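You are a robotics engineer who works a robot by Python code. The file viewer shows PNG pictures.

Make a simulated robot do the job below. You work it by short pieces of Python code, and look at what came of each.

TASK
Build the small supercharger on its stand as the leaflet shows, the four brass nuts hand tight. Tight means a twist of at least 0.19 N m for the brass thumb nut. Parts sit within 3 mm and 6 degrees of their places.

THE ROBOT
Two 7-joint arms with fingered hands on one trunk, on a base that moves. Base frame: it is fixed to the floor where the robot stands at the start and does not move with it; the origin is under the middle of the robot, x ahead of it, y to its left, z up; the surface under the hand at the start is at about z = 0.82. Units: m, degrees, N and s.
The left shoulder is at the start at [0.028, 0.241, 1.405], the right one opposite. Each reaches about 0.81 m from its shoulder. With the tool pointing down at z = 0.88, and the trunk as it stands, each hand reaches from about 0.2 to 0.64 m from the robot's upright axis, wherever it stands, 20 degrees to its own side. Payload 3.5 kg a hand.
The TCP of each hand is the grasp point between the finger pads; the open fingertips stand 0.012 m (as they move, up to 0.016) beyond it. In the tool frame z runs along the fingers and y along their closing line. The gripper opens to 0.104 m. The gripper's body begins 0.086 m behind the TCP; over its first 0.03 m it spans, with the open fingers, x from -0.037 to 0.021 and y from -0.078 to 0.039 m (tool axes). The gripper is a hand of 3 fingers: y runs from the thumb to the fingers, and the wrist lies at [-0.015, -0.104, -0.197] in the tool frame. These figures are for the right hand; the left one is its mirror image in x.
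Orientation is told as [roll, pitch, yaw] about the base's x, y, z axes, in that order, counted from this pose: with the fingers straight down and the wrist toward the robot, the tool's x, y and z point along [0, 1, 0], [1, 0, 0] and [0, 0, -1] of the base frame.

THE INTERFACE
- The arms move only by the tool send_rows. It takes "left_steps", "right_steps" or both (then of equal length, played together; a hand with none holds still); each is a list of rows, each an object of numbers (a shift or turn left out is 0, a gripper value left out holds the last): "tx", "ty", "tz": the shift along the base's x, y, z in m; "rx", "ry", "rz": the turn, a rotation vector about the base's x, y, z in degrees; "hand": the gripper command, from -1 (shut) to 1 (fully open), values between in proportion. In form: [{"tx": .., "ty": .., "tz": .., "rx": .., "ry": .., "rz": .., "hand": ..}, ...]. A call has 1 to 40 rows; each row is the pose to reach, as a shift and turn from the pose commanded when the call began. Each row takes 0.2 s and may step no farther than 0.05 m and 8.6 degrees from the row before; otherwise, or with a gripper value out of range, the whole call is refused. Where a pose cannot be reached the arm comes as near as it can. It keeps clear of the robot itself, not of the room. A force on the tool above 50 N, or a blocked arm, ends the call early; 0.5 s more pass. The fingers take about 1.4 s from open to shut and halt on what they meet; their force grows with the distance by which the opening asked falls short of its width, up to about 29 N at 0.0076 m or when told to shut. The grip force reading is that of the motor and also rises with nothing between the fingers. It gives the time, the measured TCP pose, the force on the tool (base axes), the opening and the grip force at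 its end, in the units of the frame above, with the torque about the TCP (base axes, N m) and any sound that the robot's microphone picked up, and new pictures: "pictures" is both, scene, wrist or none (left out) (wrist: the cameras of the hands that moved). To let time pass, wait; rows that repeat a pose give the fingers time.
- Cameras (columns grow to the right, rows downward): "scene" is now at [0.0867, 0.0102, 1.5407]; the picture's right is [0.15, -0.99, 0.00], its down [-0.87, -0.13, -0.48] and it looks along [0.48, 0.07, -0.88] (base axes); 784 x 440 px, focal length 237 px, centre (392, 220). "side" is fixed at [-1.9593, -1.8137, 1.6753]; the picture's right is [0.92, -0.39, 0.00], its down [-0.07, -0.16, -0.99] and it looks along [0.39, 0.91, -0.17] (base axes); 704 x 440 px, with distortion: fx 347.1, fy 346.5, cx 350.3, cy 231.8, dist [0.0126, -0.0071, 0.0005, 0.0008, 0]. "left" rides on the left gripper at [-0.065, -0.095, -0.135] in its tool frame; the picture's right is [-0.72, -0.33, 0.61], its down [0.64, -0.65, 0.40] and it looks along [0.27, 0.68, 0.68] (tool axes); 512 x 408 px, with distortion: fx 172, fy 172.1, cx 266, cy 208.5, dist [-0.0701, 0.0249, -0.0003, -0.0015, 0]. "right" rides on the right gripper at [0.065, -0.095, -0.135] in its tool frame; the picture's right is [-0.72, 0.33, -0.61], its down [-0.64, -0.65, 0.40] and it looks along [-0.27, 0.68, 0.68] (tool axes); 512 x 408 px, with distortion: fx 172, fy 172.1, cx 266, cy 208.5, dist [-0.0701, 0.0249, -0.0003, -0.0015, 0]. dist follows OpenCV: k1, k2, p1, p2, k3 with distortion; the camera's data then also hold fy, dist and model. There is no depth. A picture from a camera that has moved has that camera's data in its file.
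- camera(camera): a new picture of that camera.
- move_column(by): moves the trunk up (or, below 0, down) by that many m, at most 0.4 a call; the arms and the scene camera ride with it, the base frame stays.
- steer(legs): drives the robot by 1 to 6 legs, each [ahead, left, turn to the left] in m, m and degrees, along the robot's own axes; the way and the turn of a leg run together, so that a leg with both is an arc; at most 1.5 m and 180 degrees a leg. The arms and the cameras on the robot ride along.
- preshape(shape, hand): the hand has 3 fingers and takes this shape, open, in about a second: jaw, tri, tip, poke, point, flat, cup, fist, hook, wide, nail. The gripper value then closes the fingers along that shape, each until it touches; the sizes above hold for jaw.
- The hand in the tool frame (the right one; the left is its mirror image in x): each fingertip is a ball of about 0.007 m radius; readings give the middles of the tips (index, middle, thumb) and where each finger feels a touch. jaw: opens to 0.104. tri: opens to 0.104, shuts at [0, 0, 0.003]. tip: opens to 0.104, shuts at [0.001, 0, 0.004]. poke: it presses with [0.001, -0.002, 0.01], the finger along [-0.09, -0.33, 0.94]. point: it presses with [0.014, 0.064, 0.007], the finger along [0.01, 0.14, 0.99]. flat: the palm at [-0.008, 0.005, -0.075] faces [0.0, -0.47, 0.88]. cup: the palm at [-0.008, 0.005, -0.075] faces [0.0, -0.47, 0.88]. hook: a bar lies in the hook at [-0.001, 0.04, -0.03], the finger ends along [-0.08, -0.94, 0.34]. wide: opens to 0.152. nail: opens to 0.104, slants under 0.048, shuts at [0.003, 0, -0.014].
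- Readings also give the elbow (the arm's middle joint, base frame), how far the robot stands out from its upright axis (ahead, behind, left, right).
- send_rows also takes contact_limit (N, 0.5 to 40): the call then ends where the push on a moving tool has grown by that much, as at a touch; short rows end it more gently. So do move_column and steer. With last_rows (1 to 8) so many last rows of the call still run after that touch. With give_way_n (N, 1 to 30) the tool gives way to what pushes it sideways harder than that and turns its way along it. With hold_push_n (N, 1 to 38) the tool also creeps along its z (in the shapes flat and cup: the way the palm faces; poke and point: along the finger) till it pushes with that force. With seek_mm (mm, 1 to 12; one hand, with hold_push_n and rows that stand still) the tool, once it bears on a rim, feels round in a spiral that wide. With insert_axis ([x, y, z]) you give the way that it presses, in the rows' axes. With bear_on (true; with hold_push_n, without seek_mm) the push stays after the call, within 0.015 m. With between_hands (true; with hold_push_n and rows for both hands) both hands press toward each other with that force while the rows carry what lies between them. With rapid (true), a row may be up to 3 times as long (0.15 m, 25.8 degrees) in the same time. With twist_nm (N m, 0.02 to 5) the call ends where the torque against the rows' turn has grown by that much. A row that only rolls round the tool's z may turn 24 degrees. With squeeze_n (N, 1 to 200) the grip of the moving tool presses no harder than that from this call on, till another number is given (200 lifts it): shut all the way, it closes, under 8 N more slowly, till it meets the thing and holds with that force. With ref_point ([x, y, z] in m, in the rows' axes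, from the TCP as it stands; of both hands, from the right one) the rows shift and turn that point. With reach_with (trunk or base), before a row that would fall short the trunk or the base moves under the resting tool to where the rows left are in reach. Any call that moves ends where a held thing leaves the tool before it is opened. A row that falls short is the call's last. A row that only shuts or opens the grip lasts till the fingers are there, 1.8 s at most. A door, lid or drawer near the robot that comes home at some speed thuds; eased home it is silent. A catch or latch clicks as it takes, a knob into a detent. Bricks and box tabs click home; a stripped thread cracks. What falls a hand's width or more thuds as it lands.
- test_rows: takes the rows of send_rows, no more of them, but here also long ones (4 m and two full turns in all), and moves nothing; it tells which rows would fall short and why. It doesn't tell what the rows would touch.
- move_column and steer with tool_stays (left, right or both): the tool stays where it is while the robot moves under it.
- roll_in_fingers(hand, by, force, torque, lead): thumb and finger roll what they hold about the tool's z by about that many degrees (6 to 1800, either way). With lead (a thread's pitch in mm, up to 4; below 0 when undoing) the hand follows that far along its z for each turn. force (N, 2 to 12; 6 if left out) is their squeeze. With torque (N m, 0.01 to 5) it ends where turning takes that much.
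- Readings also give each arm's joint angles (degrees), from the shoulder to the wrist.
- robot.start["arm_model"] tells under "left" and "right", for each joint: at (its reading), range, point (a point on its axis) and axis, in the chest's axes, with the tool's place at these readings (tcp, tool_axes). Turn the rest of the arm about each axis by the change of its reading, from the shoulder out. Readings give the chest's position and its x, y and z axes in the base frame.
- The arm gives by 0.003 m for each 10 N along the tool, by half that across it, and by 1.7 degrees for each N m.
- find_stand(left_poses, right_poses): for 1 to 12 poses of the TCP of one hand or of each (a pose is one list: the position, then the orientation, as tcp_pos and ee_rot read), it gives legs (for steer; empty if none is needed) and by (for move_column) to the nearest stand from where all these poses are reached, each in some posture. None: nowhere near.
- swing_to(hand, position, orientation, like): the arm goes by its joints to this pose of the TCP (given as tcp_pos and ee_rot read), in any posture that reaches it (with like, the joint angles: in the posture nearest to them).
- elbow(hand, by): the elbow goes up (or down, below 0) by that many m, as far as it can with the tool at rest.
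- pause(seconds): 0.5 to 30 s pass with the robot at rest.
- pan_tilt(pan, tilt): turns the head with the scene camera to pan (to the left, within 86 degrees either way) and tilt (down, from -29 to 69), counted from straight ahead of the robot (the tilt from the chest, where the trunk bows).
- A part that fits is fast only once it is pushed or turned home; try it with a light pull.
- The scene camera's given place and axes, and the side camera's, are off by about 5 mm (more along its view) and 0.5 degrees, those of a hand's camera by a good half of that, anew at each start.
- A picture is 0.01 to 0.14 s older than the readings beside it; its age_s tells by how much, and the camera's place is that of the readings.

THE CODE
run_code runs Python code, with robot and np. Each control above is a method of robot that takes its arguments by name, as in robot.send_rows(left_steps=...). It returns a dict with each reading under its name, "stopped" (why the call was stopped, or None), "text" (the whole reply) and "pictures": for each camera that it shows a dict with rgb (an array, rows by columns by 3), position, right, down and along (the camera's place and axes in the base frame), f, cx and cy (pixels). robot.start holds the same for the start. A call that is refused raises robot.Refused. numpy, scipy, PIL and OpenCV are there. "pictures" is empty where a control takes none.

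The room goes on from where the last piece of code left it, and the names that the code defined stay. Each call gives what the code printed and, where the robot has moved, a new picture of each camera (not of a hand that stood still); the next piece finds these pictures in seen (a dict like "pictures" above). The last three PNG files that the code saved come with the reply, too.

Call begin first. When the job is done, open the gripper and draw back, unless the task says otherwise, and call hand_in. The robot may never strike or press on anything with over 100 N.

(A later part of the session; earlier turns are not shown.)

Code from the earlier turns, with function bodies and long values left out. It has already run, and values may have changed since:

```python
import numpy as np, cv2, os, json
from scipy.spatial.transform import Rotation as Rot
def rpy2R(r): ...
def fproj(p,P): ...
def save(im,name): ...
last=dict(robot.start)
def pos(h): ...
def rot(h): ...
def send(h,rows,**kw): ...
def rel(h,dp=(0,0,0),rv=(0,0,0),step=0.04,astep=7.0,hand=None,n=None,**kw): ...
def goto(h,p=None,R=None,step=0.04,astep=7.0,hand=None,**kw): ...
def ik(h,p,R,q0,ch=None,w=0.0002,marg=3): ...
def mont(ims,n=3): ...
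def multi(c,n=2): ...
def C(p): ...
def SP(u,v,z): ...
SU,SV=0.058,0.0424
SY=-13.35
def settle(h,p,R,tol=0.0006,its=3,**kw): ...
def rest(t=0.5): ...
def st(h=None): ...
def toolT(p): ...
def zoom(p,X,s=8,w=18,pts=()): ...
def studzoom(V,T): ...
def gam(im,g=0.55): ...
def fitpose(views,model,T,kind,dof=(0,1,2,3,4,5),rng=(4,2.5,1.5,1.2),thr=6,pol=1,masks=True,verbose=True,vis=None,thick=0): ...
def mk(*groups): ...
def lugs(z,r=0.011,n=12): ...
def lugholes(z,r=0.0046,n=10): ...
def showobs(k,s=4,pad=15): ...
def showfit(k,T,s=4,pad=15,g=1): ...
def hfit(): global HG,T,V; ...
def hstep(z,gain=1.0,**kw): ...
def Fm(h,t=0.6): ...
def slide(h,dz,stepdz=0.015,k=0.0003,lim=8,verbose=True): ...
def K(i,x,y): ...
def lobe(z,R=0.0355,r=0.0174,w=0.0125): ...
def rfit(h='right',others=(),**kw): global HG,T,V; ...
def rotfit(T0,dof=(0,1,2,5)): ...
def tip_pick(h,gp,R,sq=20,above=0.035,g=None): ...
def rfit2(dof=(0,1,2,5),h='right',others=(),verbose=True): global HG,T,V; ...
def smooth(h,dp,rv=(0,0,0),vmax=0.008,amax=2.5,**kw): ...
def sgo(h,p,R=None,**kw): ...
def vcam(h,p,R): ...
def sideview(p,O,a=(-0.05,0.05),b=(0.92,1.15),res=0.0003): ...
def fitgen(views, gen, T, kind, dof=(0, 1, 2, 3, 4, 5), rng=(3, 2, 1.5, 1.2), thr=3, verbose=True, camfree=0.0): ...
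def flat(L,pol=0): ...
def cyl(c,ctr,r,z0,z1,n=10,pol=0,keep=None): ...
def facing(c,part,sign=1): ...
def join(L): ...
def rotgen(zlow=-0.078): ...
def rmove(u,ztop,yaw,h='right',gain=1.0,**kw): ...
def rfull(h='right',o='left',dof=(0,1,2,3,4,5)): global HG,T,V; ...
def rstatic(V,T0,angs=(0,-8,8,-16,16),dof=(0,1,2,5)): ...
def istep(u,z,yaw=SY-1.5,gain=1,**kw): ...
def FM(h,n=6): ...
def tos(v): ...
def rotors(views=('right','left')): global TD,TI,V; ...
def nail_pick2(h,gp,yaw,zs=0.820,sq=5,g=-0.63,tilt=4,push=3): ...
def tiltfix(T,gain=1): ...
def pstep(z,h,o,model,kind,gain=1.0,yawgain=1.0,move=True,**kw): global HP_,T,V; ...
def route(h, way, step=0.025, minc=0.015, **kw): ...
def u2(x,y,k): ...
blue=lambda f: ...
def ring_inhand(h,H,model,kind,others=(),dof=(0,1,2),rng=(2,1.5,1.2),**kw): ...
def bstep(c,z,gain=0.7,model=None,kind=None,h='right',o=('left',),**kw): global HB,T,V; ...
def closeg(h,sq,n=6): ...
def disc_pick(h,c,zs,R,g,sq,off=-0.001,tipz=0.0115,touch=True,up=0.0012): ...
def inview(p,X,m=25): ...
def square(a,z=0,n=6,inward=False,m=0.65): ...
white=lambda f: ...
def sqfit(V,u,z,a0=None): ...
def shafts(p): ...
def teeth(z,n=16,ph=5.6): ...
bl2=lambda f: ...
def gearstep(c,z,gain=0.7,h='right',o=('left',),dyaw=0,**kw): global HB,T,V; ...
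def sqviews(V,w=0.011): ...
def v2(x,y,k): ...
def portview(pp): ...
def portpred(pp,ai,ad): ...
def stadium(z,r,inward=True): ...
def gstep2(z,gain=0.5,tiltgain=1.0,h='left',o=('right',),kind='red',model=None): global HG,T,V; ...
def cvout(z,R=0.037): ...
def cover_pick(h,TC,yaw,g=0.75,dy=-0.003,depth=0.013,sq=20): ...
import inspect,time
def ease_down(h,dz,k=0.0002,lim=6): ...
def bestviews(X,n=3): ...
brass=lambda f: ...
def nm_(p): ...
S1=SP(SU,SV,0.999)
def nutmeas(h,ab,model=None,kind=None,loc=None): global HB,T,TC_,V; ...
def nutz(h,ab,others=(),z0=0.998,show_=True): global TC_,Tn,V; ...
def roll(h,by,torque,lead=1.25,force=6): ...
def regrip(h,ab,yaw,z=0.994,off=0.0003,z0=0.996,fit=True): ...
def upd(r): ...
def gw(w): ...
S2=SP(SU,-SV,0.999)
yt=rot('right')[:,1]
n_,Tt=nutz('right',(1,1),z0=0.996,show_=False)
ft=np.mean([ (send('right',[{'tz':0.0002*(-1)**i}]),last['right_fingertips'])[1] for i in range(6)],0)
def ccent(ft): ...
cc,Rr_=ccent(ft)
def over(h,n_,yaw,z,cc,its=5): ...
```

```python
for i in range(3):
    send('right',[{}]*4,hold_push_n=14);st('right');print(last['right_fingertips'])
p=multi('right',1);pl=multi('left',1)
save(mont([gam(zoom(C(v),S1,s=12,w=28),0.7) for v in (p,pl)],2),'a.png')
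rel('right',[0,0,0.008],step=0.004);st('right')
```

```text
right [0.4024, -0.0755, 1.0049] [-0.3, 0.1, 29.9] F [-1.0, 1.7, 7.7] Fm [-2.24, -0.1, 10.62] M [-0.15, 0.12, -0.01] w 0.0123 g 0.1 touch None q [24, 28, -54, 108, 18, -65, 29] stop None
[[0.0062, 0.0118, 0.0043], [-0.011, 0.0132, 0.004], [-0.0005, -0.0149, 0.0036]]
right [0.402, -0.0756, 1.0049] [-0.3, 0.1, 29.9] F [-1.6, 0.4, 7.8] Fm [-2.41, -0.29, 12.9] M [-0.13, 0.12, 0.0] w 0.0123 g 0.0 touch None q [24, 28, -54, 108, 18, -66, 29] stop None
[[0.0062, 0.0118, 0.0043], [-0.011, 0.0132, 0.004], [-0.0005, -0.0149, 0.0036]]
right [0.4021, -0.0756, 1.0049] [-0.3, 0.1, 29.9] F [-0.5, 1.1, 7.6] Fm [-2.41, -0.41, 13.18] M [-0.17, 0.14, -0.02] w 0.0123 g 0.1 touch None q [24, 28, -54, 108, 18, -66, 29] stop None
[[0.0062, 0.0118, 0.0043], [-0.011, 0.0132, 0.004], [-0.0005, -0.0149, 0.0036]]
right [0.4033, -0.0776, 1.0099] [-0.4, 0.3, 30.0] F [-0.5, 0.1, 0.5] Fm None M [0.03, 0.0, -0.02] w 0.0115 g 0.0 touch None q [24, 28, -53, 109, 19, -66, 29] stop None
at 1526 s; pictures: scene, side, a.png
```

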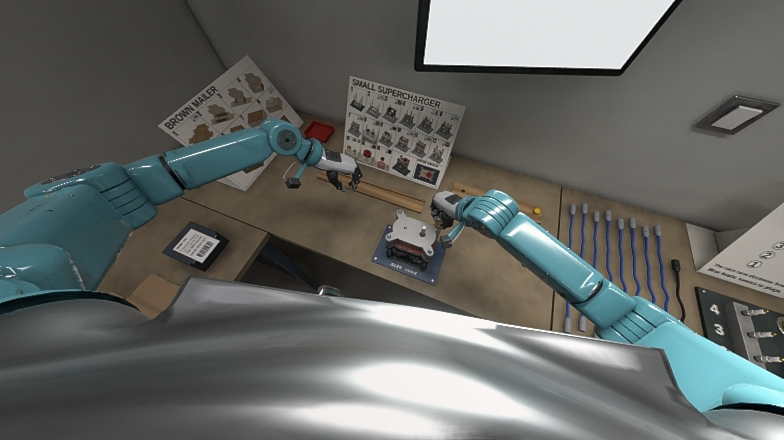

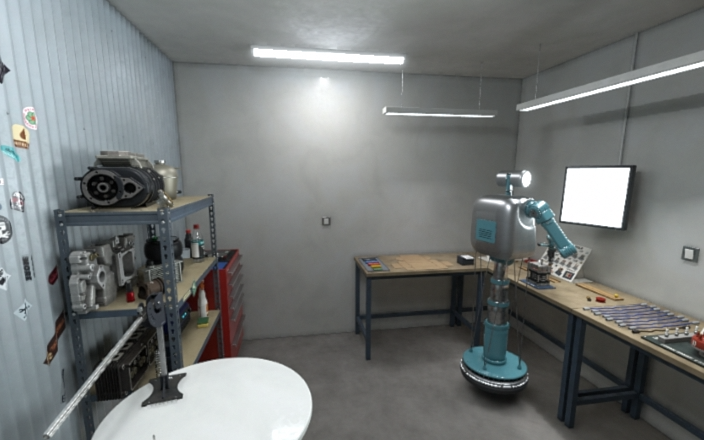

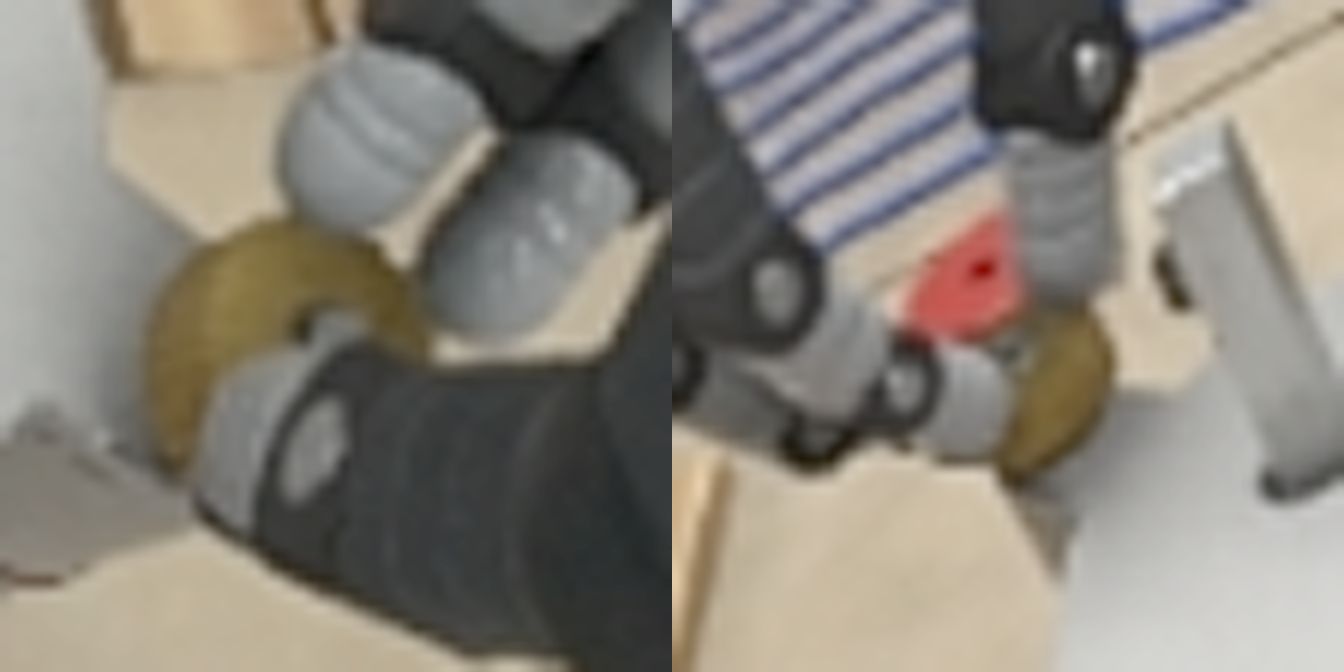

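```python
A0=[multi('left',1) for i in range(4)]
send('right',[{}]*8,hold_push_n=10,bear_on=True);st('right')
A1=[];
for i in range(6):
    A1.append(multi('left',1));rest(0.5);print(last['time'],last['right_wrist_force'],last['right_mean force'],last.get('right_touch'),last['right_moment'],pos('right'))
rel('right',[0,0,0.010],step=0.004);st('right')
A2=[multi('left',1) for i in range(3)]
def trk(ref,im,X,w=9):
    u,v=fproj(C(ref),np.array([X]))[0].round().astype(int)
    a=cv2.cvtColor(ref['rgb'],cv2.COLOR_RGB2GRAY).astype(np.float32);b=cv2.cvtColor(im['rgb'],cv2.COLOR_RGB2GRAY).astype(np.float32)
    p0=np.array([[[u,v]]],np.float32)
    p1,s_,e_=cv2.calcOpticalFlowPyrLK(a.astype(np.uint8),b.astype(np.uint8),p0,None,winSize=(2*w+1,2*w+1),maxLevel=1,criteria=(3,50,0.001))
    return (p1-p0).ravel()
ptsX=dict(plate=SP(-0.1,-0.065,0.826),hole=SP(-0.0245,0,0.982),lugL=SP(-SU-0.008,SV+0.008,0.982),red=SP(-0.068,0,0.948),shaft=SP(0.024,0,0.985))
for nm,AA in (('free',A0),('push',A1),('free',A2)):
    for a in AA: print(nm,{k:trk(A0[0],a,X,6).round(2).tolist() for k,X in ptsX.items()})
save(mont([gam(zoom(C(A0[0]),SP(0,0,0.97),s=6,w=55,pts=np.array(list(ptsX.values()))),0.8),gam(zoom(C(A1[2]),SP(0,0,0.97),s=6,w=55),0.8)],2),'a.png')
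```

```text
right [0.4027, -0.0765, 1.007] [-0.3, 0.0, 30.0] F [-3.1, -1.5, 15.5] Fm [-1.31, -0.32, 8.64] M [0.02, 0.2, 0.0] w 0.0117 g 0.0 touch None q [24, 28, -53, 108, 18, -66, 28] stop None
1528.5 [-1.1, 0.2, 8.3] [-1.65, -0.48, 10.64] None [-0.09, 0.14, 0.01] [ 0.403  -0.0768  1.007 ]
1529.0 [-1.7, -1.1, 10.0] [-1.76, -0.37, 9.84] None [-0.05, 0.09, -0.03] [ 0.4031 -0.0768  1.007 ]
1529.5 [-0.6, 1.5, 5.3] [-1.76, -0.42, 10.17] None [-0.14, 0.06, -0.03] [ 0.4031 -0.0769  1.007 ]
1530.0 [-3.4, -0.8, 15.9] [-1.43, 0.19, 10.16] None [0.0, 0.14, -0.01] [ 0.4031 -0.0769  1.007 ]
1530.6 [-1.0, 0.4, 8.0] [-1.37, -0.79, 11.32] None [-0.07, 0.09, 0.03] [ 0.4031 -0.0769  1.007 ]
1531.3 [-1.9, -0.8, 9.9] [-1.26, -0.17, 9.99] None [-0.07, 0.14, -0.03] [ 0.4031 -0.0769  1.007 ]
right [0.4027, -0.0781, 1.0113] [-0.4, 0.2, 30.0] F [-0.5, -0.7, 0.1] Fm None M [-0.01, 0.03, 0.02] w 0.0114 g 0.0 touch None q [24, 28, -53, 110, 19, -67, 29] stop None
free {'plate': [0.0, 0.0], 'hole': [0.0, 0.0], 'lugL': [0.0, 0.0], 'red': [0.0, 0.0], 'shaft': [0.0, 0.0]}
free {'plate': [-0.029999999329447746, 0.019999999552965164], 'hole': [-0.0, -0.009999999776482582], 'lugL': [0.05000000074505806, 0.0], 'red': [-0.15000000596046448, 0.07000000029802322], 'shaft': [-0.03999999910593033, -0.019999999552965164]}
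free {'plate': [-0.019999999552965164, 0.009999999776482582], 'hole': [-0.0, -0.009999999776482582], 'lugL': [0.019999999552965164, -0.0], 'red': [-0.009999999776482582, 0.009999999776482582], 'shaft': [-0.009999999776482582, 0.0]}
free {'plate': [0.0, 0.0], 'hole': [-0.009999999776482582, -0.009999999776482582], 'lugL': [0.009999999776482582, 0.0], 'red': [0.0, 0.009999999776482582], 'shaft': [0.009999999776482582, -0.009999999776482582]}
push {'plate': [-0.46000000834465027, 0.15000000596046448], 'hole': [-0.4399999976158142, 0.3700000047683716], 'lugL': [-0.3400000035762787, 0.25], 'red': [0.5199999809265137, 0.05999999865889549], 'shaft': [-0.3799999952316284, 0.3400000035762787]}
push {'plate': [-0.47999998927116394, 0.1599999964237213], 'hole': [-0.47999998927116394, 0.3400000035762787], 'lugL': [-0.33000001311302185, 0.20999999344348907], 'red': [0.23999999463558197, 0.09000000357627869], 'shaft': [-0.3700000047683716, 0.3100000023841858]}
push {'plate': [-0.41999998688697815, 0.11999999731779099], 'hole': [-0.46000000834465027, 0.3499999940395355], 'lugL': [-0.4399999976158142, 0.1899999976158142], 'red': [0.7300000190734863, -0.10000000149011612], 'shaft': [-0.23999999463558197, 0.3400000035762787]}
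push {'plate': [-0.46000000834465027, 0.12999999523162842], 'hole': [-0.4699999988079071, 0.3499999940395355], 'lugL': [-0.3799999952316284, 0.2199999988079071], 'red': [0.5199999809265137, -0.009999999776482582], 'shaft': [-0.30000001192092896, 0.33000001311302185]}
push {'plate': [-0.4399999976158142, 0.11999999731779099], 'hole': [-0.47999998927116394, 0.3499999940395355], 'lugL': [-0.44999998807907104, 0.1899999976158142], 'red': [0.7400000095367432, -0.10999999940395355], 'shaft': [-0.25999999046325684, 0.33000001311302185]}
push {'plate': [-0.5099999904632568, 0.17000000178813934], 'hole': [-0.4699999988079071, 0.3499999940395355], 'lugL': [-0.2800000011920929, 0.25], 'red': [0.18000000715255737, 0.11999999731779099], 'shaft': [-0.3799999952316284, 0.3100000023841858]}
free {'plate': [-0.019999999552965164, 0.03999999910593033], 'hole': [-0.019999999552965164, 0.17000000178813934], 'lugL': [0.05000000074505806, 0.029999999329447746], 'red': [-0.1899999976158142, 0.1899999976158142], 'shaft': [-0.07999999821186066, 0.12999999523162842]}
free {'plate': [0.05000000074505806, 0.0], 'hole': [-0.019999999552965164, 0.18000000715255737], 'lugL': [-0.09000000357627869, 0.0], 'red': [0.3100000023841858, 0.029999999329447746], 'shaft': [0.019999999552965164, 0.15000000596046448]}
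free {'plate': [0.009999999776482582, 0.019999999552965164], 'hole': [-0.019999999552965164, 0.17000000178813934], 'lugL': [-0.009999999776482582, 0.029999999329447746], 'red': [0.05999999865889549, 0.10999999940395355], 'shaft': [-0.029999999329447746, 0.14000000059604645]}
at 1532 s; pictures: scene, right, side, a.png
```

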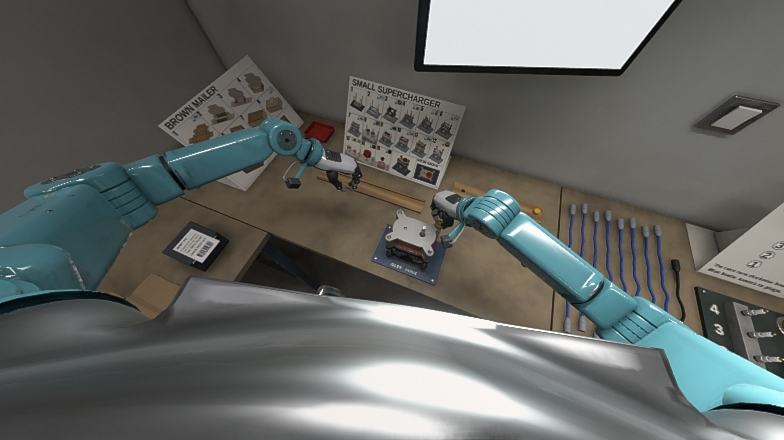

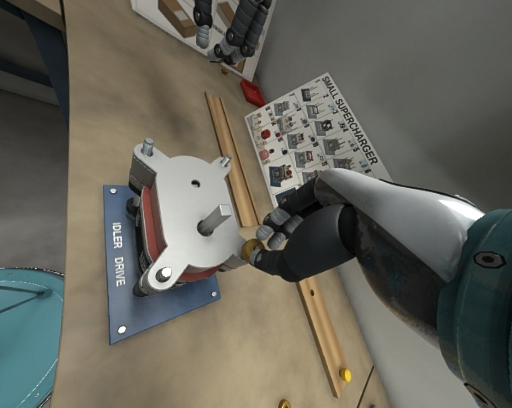

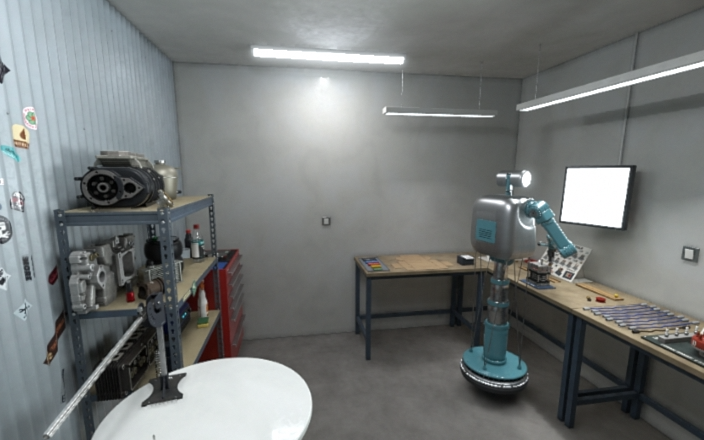

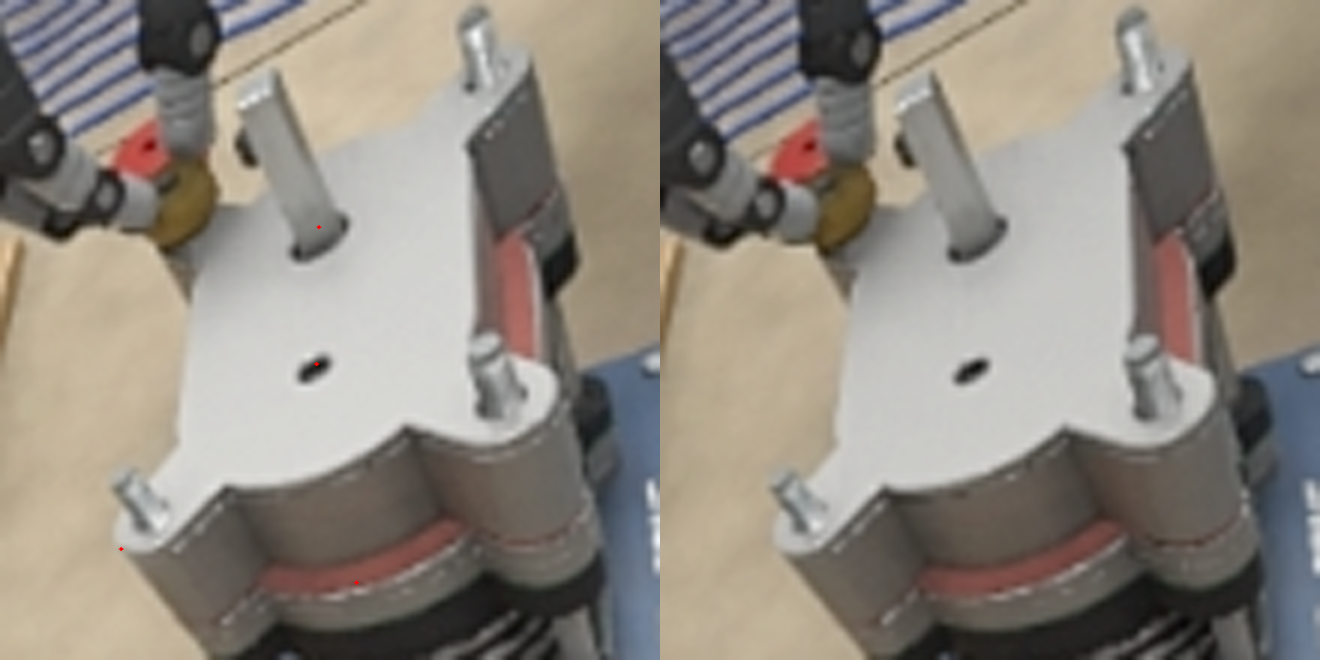

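```python
send('right',[{}]*6,hold_push_n=12,bear_on=True)
send('right',[{}]*6,hold_push_n=25,bear_on=True);st('right');print(last['right_fingertips'])
for i in range(3):
    rest(0.5);print(last['time'],last['right_wrist_force'],last['right_mean force'],last.get('right_touch'),last['right_moment'],pos('right'),last['right_fingertips'])
p=multi('right',1);pl=multi('left',1)
save(mont([gam(zoom(C(v),S1,s=12,w=28),0.7) for v in (p,pl)],2),'a.png')
rel('right',[0,0,0.016],step=0.005);st('right')
```

```text
right [0.4037, -0.0772, 1.0041] [0.0, -0.4, 29.9] F [-3.0, -3.1, 24.0] Fm [-3.6, -2.61, 22.4] M [-0.05, 0.19, -0.04] w 0.0113 g 4.3 touch [[0.0048, 0.0075, 0.0069], [-0.0088, 0.0045, 0.0061], [-0.0009, -0.0115, 0.0066]] q [24, 28, -53, 108, 18, -64, 28] stop None
[[0.0056, 0.0067, 0.0015], [-0.0107, 0.0096, 0.0022], [-0.0001, -0.0112, 0.0015]]
1535.8 [-2.0, -1.3, 22.9] [-2.46, -2.41, 23.08] [[0.0046, 0.0069, 0.0069], None, [-0.0012, -0.0116, 0.0075]] [-0.02, 0.15, -0.03] [ 0.4039 -0.0768  1.0041] [[0.0056, 0.0067, 0.0015], [-0.0108, 0.0105, 0.0026], [-0.0001, -0.0112, 0.0015]]
1536.3 [-2.4, -2.9, 25.3] [-2.47, -2.78, 24.41] [[0.0053, 0.007, 0.0069], [-0.0073, 0.006, 0.0062], [-0.0012, -0.0118, 0.0066]] [-0.08, 0.16, -0.03] [ 0.4045 -0.0754  1.0045] [[0.0052, 0.0064, 0.0019], [-0.0108, 0.0105, 0.0026], [-0.0018, -0.0108, 0.0023]]
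1536.8 [-2.6, -3.8, 24.4] [-2.24, -2.77, 24.66] [[0.0049, 0.007, 0.0071], None, [-0.0003, -0.0129, 0.0061]] [-0.07, 0.16, 0.0] [ 0.4049 -0.0757  1.0041] [[0.0057, 0.0067, 0.0024], [-0.0113, 0.0114, 0.0027], [0.0003, -0.0114, 0.0018]]
right [0.4019, -0.0762, 1.0083] [-0.2, 0.2, 29.8] F [-0.3, 0.2, -0.6] Fm None M [0.01, 0.02, 0.02] w 0.0087 g 0.8 touch [None, [-0.0064, 0.0084, 0.0128], None] q [24, 28, -53, 109, 19, -66, 28] stop None
at 1538 s; pictures: scene, right, side, a.png
```

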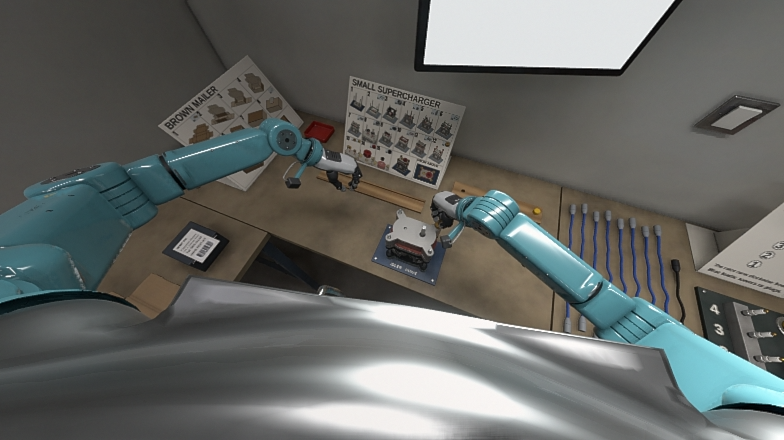

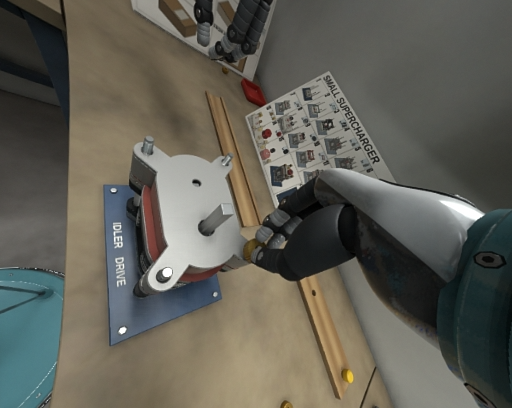

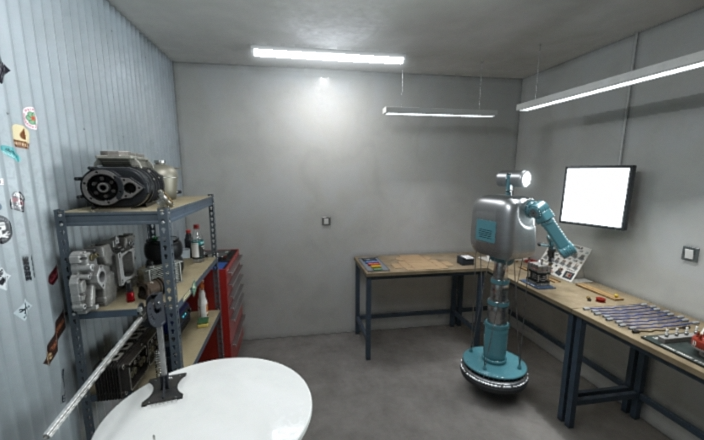

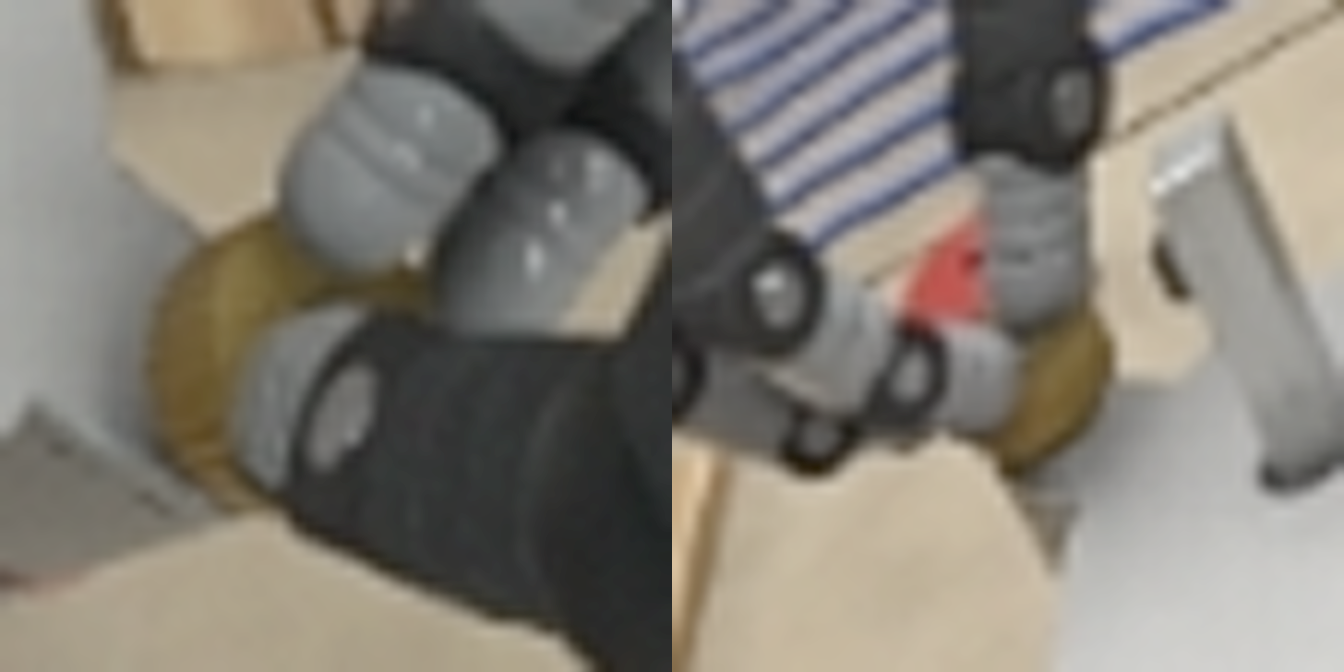

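```python
def presstwist(h,ab,yaw,push=25,n=6,da=6,goal=0.27,w=0.010,cc=None):
    sx=1 if h=='right' else -1
    cc=np.array([-0.0024*sx,0.0004]) if cc is None else cc
    if pos(h)[2]<1.013: rel(h,[0,0,1.016-pos(h)[2]],step=0.004)
    send(h,[{'hand':gw(0.034)}]*3)
    n_,Tt=nutz(h,ab,z0=0.996,show_=False)
    send(h,[{'hand':gw(w)}]*4)
    over(h,n_,yaw,1.011,cc)
    send(h,[{}]*6,hold_push_n=push*0.6,bear_on=True)
    send(h,[{}]*4,hold_push_n=push,bear_on=True);st(h)
    log=[]
    for i in range(n):
        rp=rot(h)[:,:2]@cc
        send(h,[{'rz':-da/2},{'rz':-da}],hold_push_n=push,bear_on=True,ref_point=[float(a) for a in rp])
        F=np.array(last[h+'_wrist_force']);M=np.array(last[h+'_moment'])-np.cross(rp,F)
        print('yaw',last[h+'_ee_rot'][2],'F',F,'Mz',M[2].round(3),last.get(h+'_touch'),last[h+'_fingertips'],pos(h));log.append(M[2])
        if M[2]>goal or last['stopped']: break
    return log
log=presstwist('right',(1,1),32)
p=multi('right',1);pl=multi('left',1)
save(mont([gam(zoom(C(v),S1,s=12,w=28),0.7) for v in (p,pl)],2),'a.png')
for i in range(2):
    rest(0.5);print(last['right_wrist_force'],last['right_moment'])
rel('right',[0,0,0.018],step=0.006);st('right')
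```

```text
>>  | stopped in row 2 (right hand): the held thing left the tool; the commanded pose is now the measured one
STOPPED: stopped in row 2 (right hand): the held thing left the tool; the commanded pose is now the measured one
nut top 0.9961 score 25 axis in hand [-1.3 -0.5 15.2]
over err [0.5 0.5 0. ]
right [0.3994, -0.0776, 1.0112] [-0.3, -0.1, 31.9] F [-0.6, 0.3, 0.7] Fm None M [0.0, -0.01, 0.0] w 0.0118 g 0.0 touch None q [24, 29, -53, 110, 20, -65, 27] stop None
right [0.4007, -0.0764, 0.995] [-0.5, -0.1, 32.0] F [0.5, -0.2, 2.6] Fm [-2.12, -2.01, 15.64] M [-0.02, -0.03, 0.05] w 0.0122 g 0.0 touch [[0.004, 0.0108, 0.0046], [-0.0081, 0.0103, 0.0054], [0.0014, -0.0118, 0.0044]] q [23, 28, -54, 107, 19, -62, 26] stop None
yaw 25.7 F [-4.8 -3.4 12.5] Mz -0.096 None [[0.0064, 0.011, 0.0029], [-0.012, 0.0116, 0.0032], [0.0013, -0.0126, 0.0028]] [ 0.401  -0.0775  0.9902]
yaw 20.0 F [-9.6 -6.7 35.3] Mz -0.092 [[0.0064, 0.0098, 0.0052], None, [0.0005, -0.0118, 0.0037]] [[0.0062, 0.0108, 0.0033], [-0.0115, 0.013, 0.0048], [-0.0006, -0.014, 0.0028]] [ 0.4003 -0.076   0.9889]
yaw 13.9 F [-10.5  -5.5  34.7] Mz 0.049 [[0.0053, 0.0093, 0.0044], None, [-0.002, -0.0108, 0.0032]] [[0.006, 0.0115, 0.0027], [-0.0125, 0.0122, 0.0036], [-0.0038, -0.0141, 0.0021]] [ 0.3996 -0.0757  0.9859]
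yaw 8.2 F [-6.3 -1.4 23. ] Mz 0.015 [[0.005, 0.0075, 0.0039], [-0.0105, 0.0091, 0.0037], [-0.0031, -0.0122, 0.002]] [[0.006, 0.0109, 0.0027], [-0.0112, 0.014, 0.0036], [-0.0027, -0.0128, 0.0016]] [ 0.3999 -0.0752  0.9876]
yaw 2.1 F [-6.8 -1.5 20.8] Mz 0.067 [None, None, [-0.0021, -0.0121, 0.0027]] [[0.0064, 0.0127, 0.0043], [-0.0115, 0.0137, 0.0039], [-0.0034, -0.0149, 0.0016]] [ 0.4014 -0.0755  0.9865]
yaw -3.8 F [-13.9  -6.6  35.4] Mz -0.184 [[0.0057, 0.0083, 0.0025], [-0.0079, 0.009, 0.0107], [-0.0048, -0.0099, 0.0014]] [[0.0066, 0.0112, 0.003], [-0.0124, 0.0107, 0.0042], [-0.0058, -0.012, 0.0012]] [ 0.4002 -0.0765  0.9843]
[-9.8, -6.3, 24.2] [0.01, 0.05, -0.1]
[-1.9, -4.2, 11.0] [0.02, 0.2, -0.03]
right [0.4015, -0.0794, 0.9952] [-0.3, -0.3, -4.2] F [-0.6, -6.9, 10.5] Fm None M [-0.01, -0.16, -0.01] w 0.01 g 2.7 touch [[0.0043, 0.0107, 0.0045], None, [-0.0028, -0.0125, 0.0032]] q [14, 14, -47, 106, -10, -82, 53] stop None
at 1559 s; pictures: scene, right, side, a.png
```

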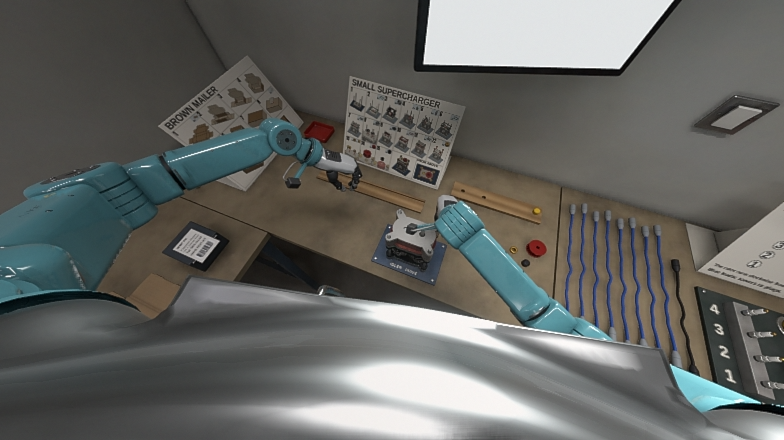

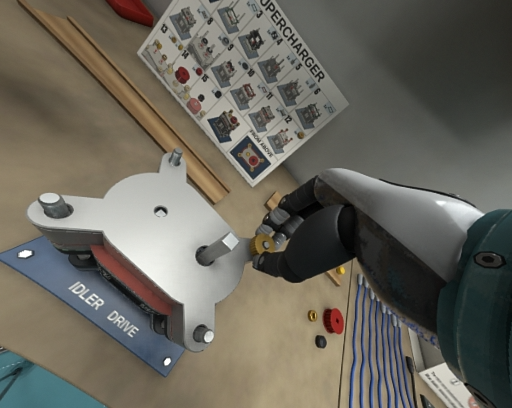

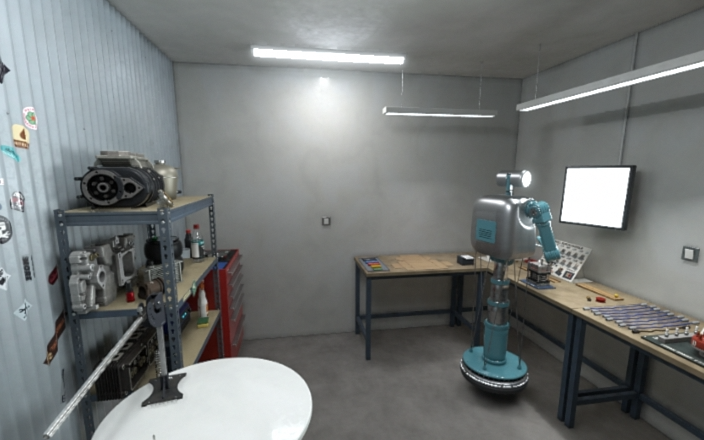

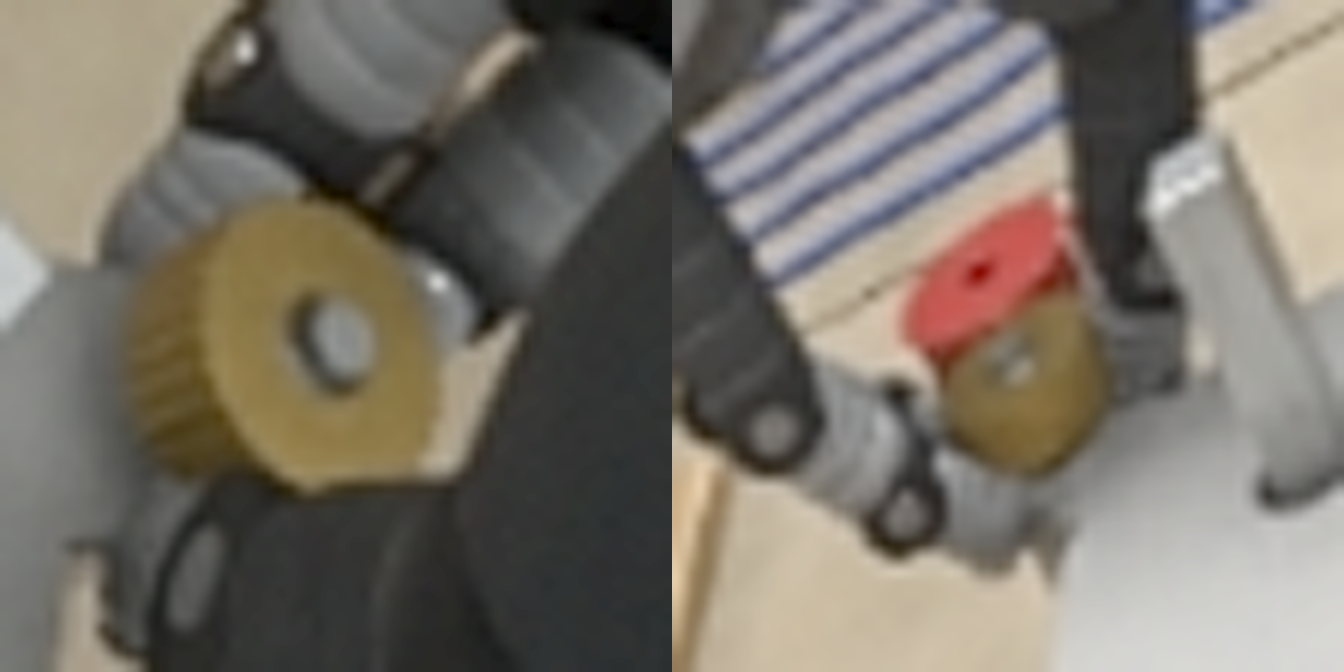

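```python
p=multi('right',1);pl=multi('left',1);Tt=toolT(p);ft=np.array(last['right_fingertips']);print(ft,last['right_width'])
P=ft@Tt[:3,:3].T+Tt[:3,3]
save(mont([gam(zoom(C(v),S1,s=14,w=28,pts=P),0.7) for v in (p,pl)],2),'a.png')
send('right',[{'hand':gw(0.04)}]*3);st('right')
rel('right',[0,0,0.02],step=0.006,contact_limit=6);st('right')
n_,Tt=nutz('right',(1,1),z0=0.996,show_=False)
```

```text
[[ 0.0061  0.0134  0.0044]
 [-0.0127  0.0119  0.0036]
 [-0.0044 -0.0137  0.0031]] 0.01
right [0.4019, -0.0793, 0.9978] [-0.2, -0.3, -4.2] F [-0.4, 0.7, 0.6] Fm [-1.05, 0.04, 4.73] M [0.0, -0.02, 0.02] w 0.0397 g 0.1 touch None q [14, 14, -47, 107, -10, -83, 52] stop None
right [0.4012, -0.0775, 1.0121] [-0.2, -0.3, -4.2] F [-0.3, 0.2, -1.1] Fm None M [-0.01, 0.01, -0.03] w 0.0397 g 0.1 touch None q [15, 13, -46, 109, -10, -85, 52] stop None
nut top 0.9963 score 22 axis in hand [-2.   0.6 15.8]
at 1563 s; pictures: scene, right, side, a.png
```

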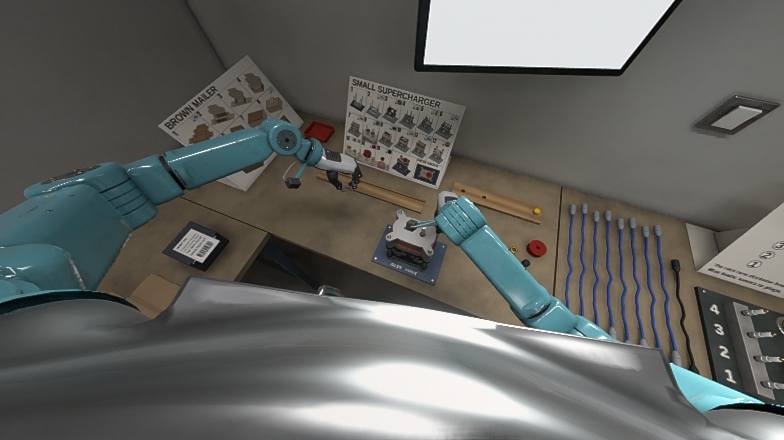

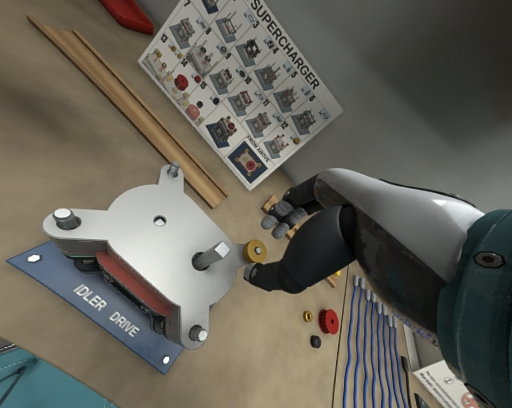

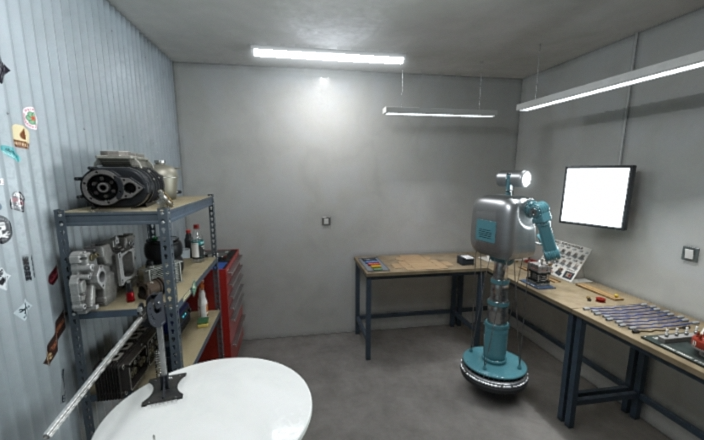

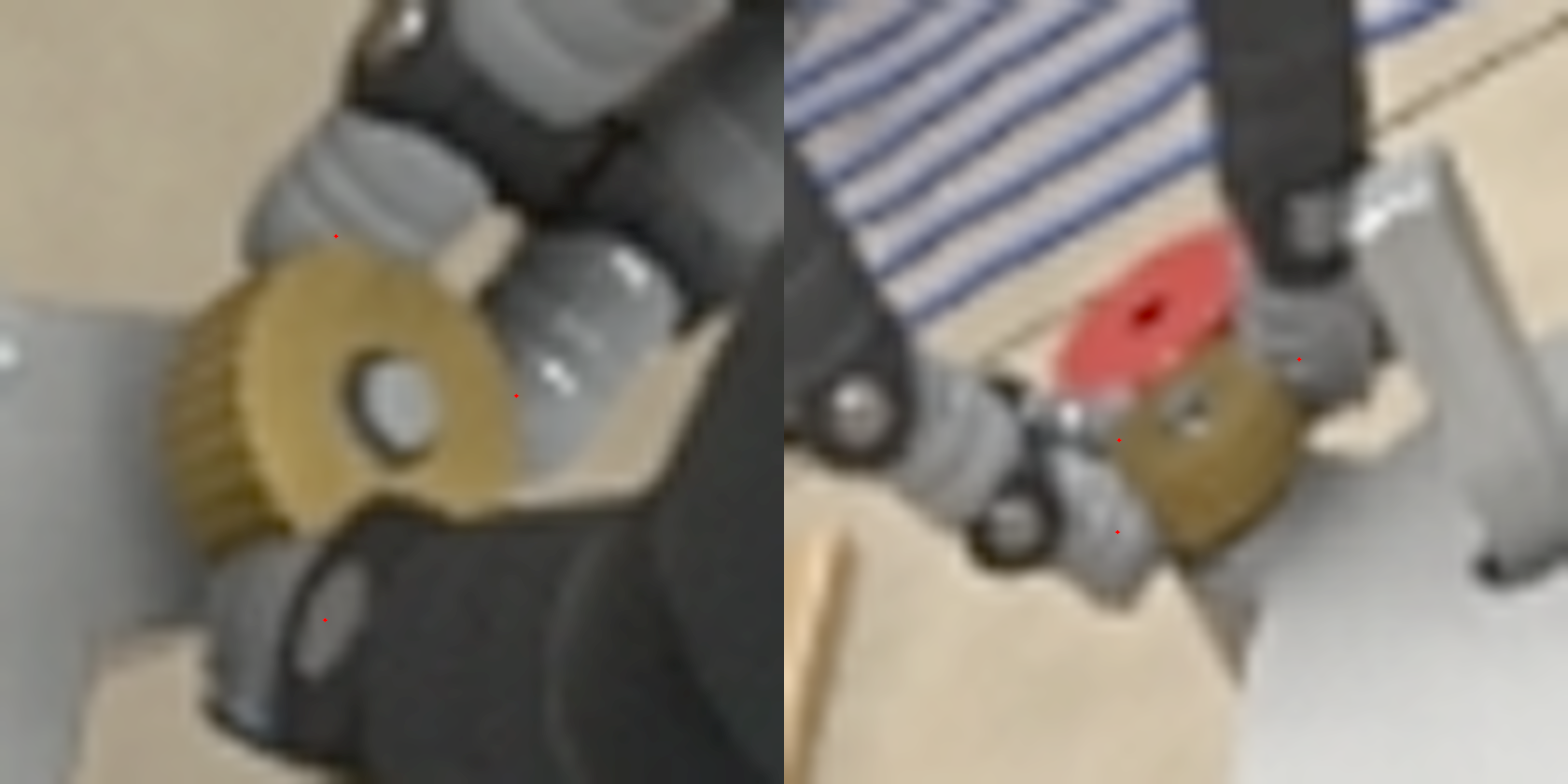

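```python
def presstwist(h,ab,yaw,push=25,n=6,da=6,goal=0.27,w=0.004,cc=None):
    sx=1 if h=='right' else -1
    cc=np.array([-0.002*sx,0.0]) if cc is None else cc
    if pos(h)[2]<1.013: rel(h,[0,0,1.016-pos(h)[2]],step=0.004)
    goto(h,pos(h),[0,0,yaw],astep=5)
    send(h,[{'hand':gw(0.034)}]*3)
    n_,Tt=nutz(h,ab,z0=0.996,show_=False)
    send(h,[{'hand':gw(w)}]*5)
    over(h,n_,yaw,1.012,cc);print(last[h+'_fingertips'])
    send(h,[{}]*5,hold_push_n=push*0.5,bear_on=True)
    send(h,[{}]*4,hold_push_n=push,bear_on=True);st(h)
    log=[]
    for i in range(n):
        if pos(h)[2]<0.9985: print('sank');break
        rp=rot(h)[:,:2]@cc;t0=time.time()
        send(h,[{'rz':-da/2},{'rz':-da}],hold_push_n=push,bear_on=True,ref_point=[float(a) for a in rp])
        F=np.array(last[h+'_wrist_force']);M=np.array(last[h+'_moment'])-np.cross(rp,F)
        print('yaw',last[h+'_ee_rot'][2],'F',F,'Mz',M[2].round(3),last.get(h+'_touch'),last[h+'_fingertips'],pos(h),round(time.time()-t0,1));log.append(M[2])
        if M[2]>goal or last['stopped']: break
    return log
log=presstwist('right',(1,1),32)
p=multi('right',1);pl=multi('left',1)
save(mont([gam(zoom(C(v),S1,s=12,w=28),0.7) for v in (p,pl)],2),'a.png')
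for i in range(2):
    rest(0.5);print(last['right_wrist_force'],last['right_moment'])
rel('right',[0,0,0.018],step=0.006);st('right')
```

```text
nut top 0.9963 score 23 axis in hand [-2.4 -0.4 18.8]
over err [-0.5 -0.2  0.5]
right [0.404, -0.0774, 1.0118] [0.2, -0.1, 31.9] F [0.2, 0.1, 0.7] Fm None M [0.02, -0.05, -0.01] w 0.005 g 0.0 touch None q [21, 27, -48, 109, 20, -66, 22] stop None
[[0.0056, 0.0104, 0.0035], [-0.0115, 0.0101, 0.0041], [-0.0002, -0.0109, 0.0037]]
right [0.4029, -0.0742, 1.0093] [-0.1, 0.0, 32.1] F [-9.6, -3.4, 36.7] Fm [-4.5, -0.71, 22.28] M [-0.11, 0.44, -0.02] w 0.0062 g 0.0 touch [None, None, [-0.0013, -0.014, 0.0108]] q [21, 26, -49, 108, 20, -66, 22] stop None
yaw 26.4 F [-2.3 -0.5 17.1] Mz -0.046 [None, None, [-0.0036, -0.0125, 0.0095]] [[0.006, 0.0112, 0.0038], [-0.0108, 0.0116, 0.004], [-0.0011, -0.0118, 0.0032]] [ 0.403  -0.0751  1.0054] 19.8
yaw 20.0 F [-1.1 -1.1 24.4] Mz -0.047 [None, None, [-0.0013, -0.0118, 0.0063]] [[0.006, 0.0112, 0.0038], [-0.0108, 0.0116, 0.004], [-0.0011, -0.0118, 0.0032]] [ 0.4032 -0.0753  1.0053] 20.6
yaw 14.2 F [-1.   0.3 14.6] Mz -0.018 None [[0.006, 0.0112, 0.0038], [-0.0108, 0.0116, 0.004], [-0.0011, -0.0118, 0.0032]] [ 0.4036 -0.0753  1.005 ] 15.5
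yaw 8.2 F [-3.4 -1.1 21.8] Mz -0.033 None [[0.006, 0.0112, 0.0038], [-0.0108, 0.0116, 0.004], [-0.0011, -0.0118, 0.0032]] [ 0.404  -0.0754  1.0057] 20.0
yaw 2.4 F [-4.  -0.6 27. ] Mz 0.068 [[0.003, 0.008, 0.0057], [-0.0088, 0.0067, 0.0063], [-0.0014, -0.0117, 0.0068]] [[0.0058, 0.0109, 0.0038], [-0.0106, 0.0107, 0.0051], [-0.0031, -0.0113, 0.0031]] [ 0.405  -0.0742  1.0044] 25.1
yaw -3.5 F [-4.6 -4.3 25.2] Mz 0.09 [[0.0045, 0.0076, 0.0056], [-0.0087, 0.0058, 0.0059], [-0.0008, -0.0126, 0.0077]] [[0.0056, 0.0112, 0.0046], [-0.012, 0.0099, 0.0041], [-0.0017, -0.0114, 0.0032]] [ 0.4055 -0.0774  1.0055] 14.1
[-2.5, -4.6, 24.9] [-0.11, 0.28, 0.08]
[-4.8, -5.3, 27.1] [-0.06, 0.29, 0.1]
right [0.4022, -0.0766, 1.0111] [0.1, 0.4, -3.6] F [-0.2, 0.6, 0.0] Fm None M [0.0, 0.01, 0.02] w 0.0049 g 0.0 touch None q [13, 12, -43, 108, -10, -84, 48] stop None
at 1581 s; pictures: scene, right, side, a.png
```

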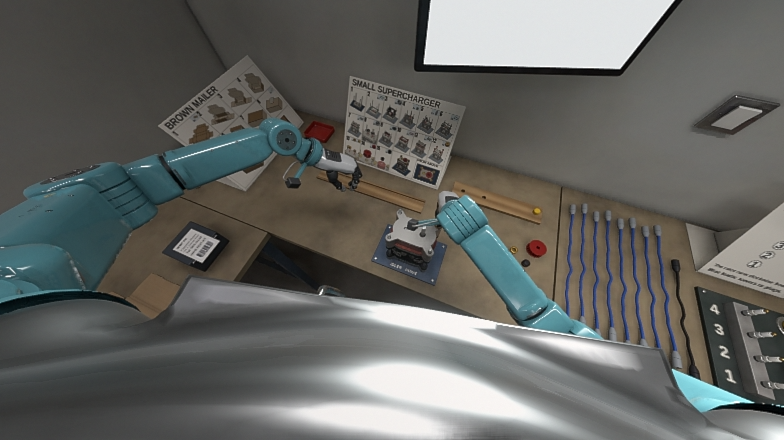

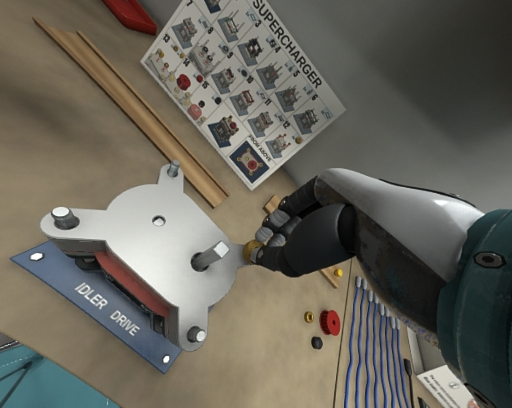

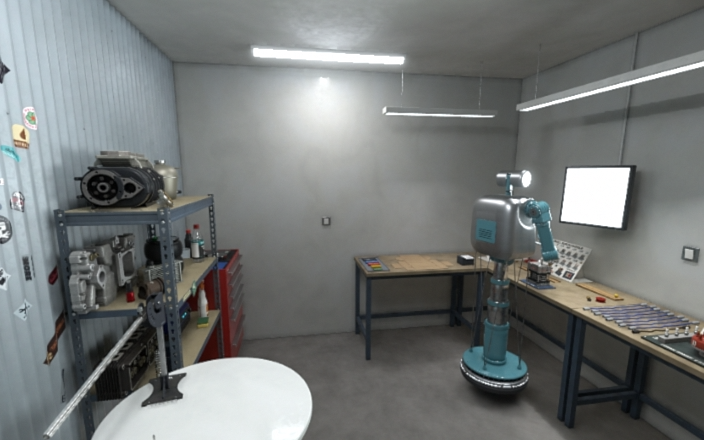

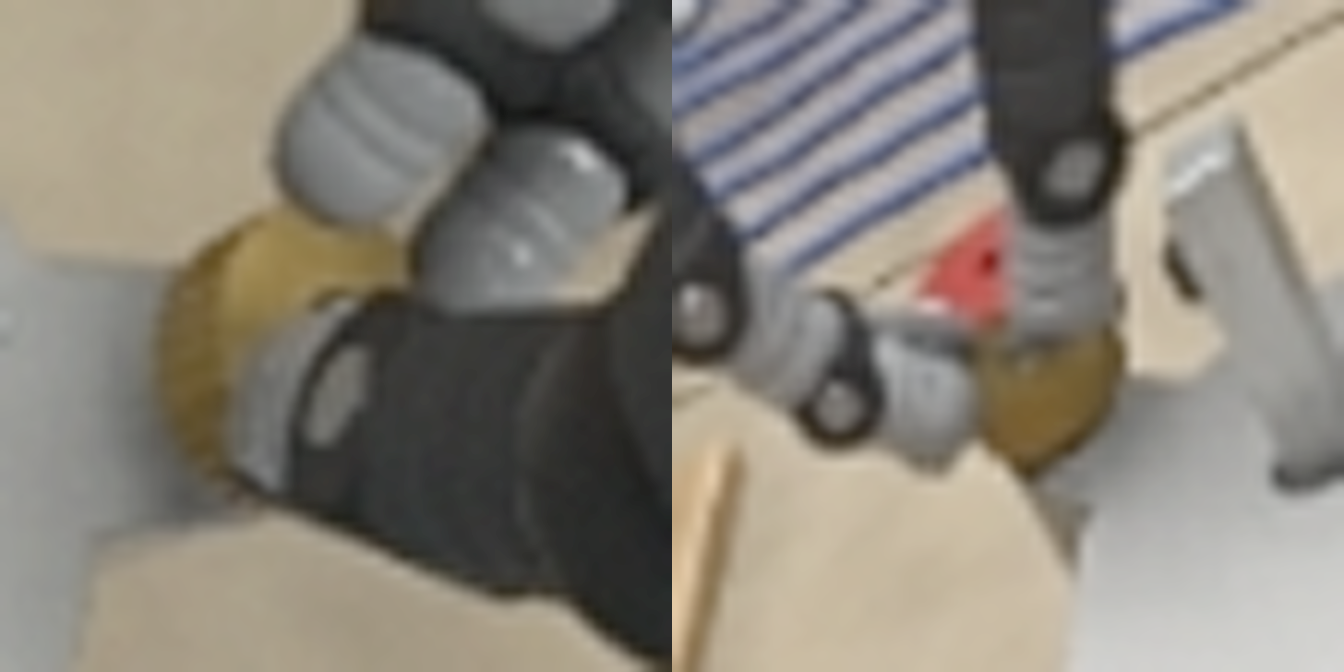

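```python
rel('right',[0,0,0.012],step=0.006);goto('right',pos('right'),[0,0,30],astep=6);send('right',[{'hand':gw(0.034)}]*3)
PL_=SP(-0.047,0,1.02)
for yw_ in (-65,-80,-100):
    q,e=ik('left',PL_,rpy2R([0,0,yw_]),np.array(last['left_joint angles']));print(yw_,q.round(),e)
ok=route('left',[(np.array([0.43,0.12,1.05]),[0,0,-80]),(SP(-0.05,0,1.045),[0,0,-95]),(SP(-0.047,0,1.005),[0,0,-95])],step=0.02,minc=0.0)
st();print(last['left_fingertips'])
```

```text
-65 [ 47.  33. -77. 103.  51. -49.   3.] 8.115507967218611e-06
-80 [ 51.  32. -79.  97.  69. -49. -22.] 4.730293913849034e-06
-100 [ 53.  27. -77.  87.  86. -57. -52.] 1.817844847909666e-07
worst (0.026, 'drive', 2, array([0.385, 0.033, 1.005]))
left [0.3855, 0.0344, 1.0039] [-0.2, 0.2, -95.2] F [0.1, 0.3, 0.0] Fm None M [-0.01, -0.04, 0.0] w 0.0077 g 0.1 touch None q [51, 27, -77, 87, 82, -54, -48] stop None
right [0.4031, -0.0776, 1.0232] [-0.2, -0.2, 29.5] F [0.0, -0.2, 0.2] Fm None M [0.0, -0.02, 0.01] w 0.0364 g 0.1 touch None q [19, 24, -44, 111, 17, -70, 22] stop None
[[-0.0064, 0.0108, 0.0039], [0.0114, 0.0113, 0.0028], [0.0008, -0.0124, 0.0028]]
at 1588 s; pictures: scene, right, left, side
```

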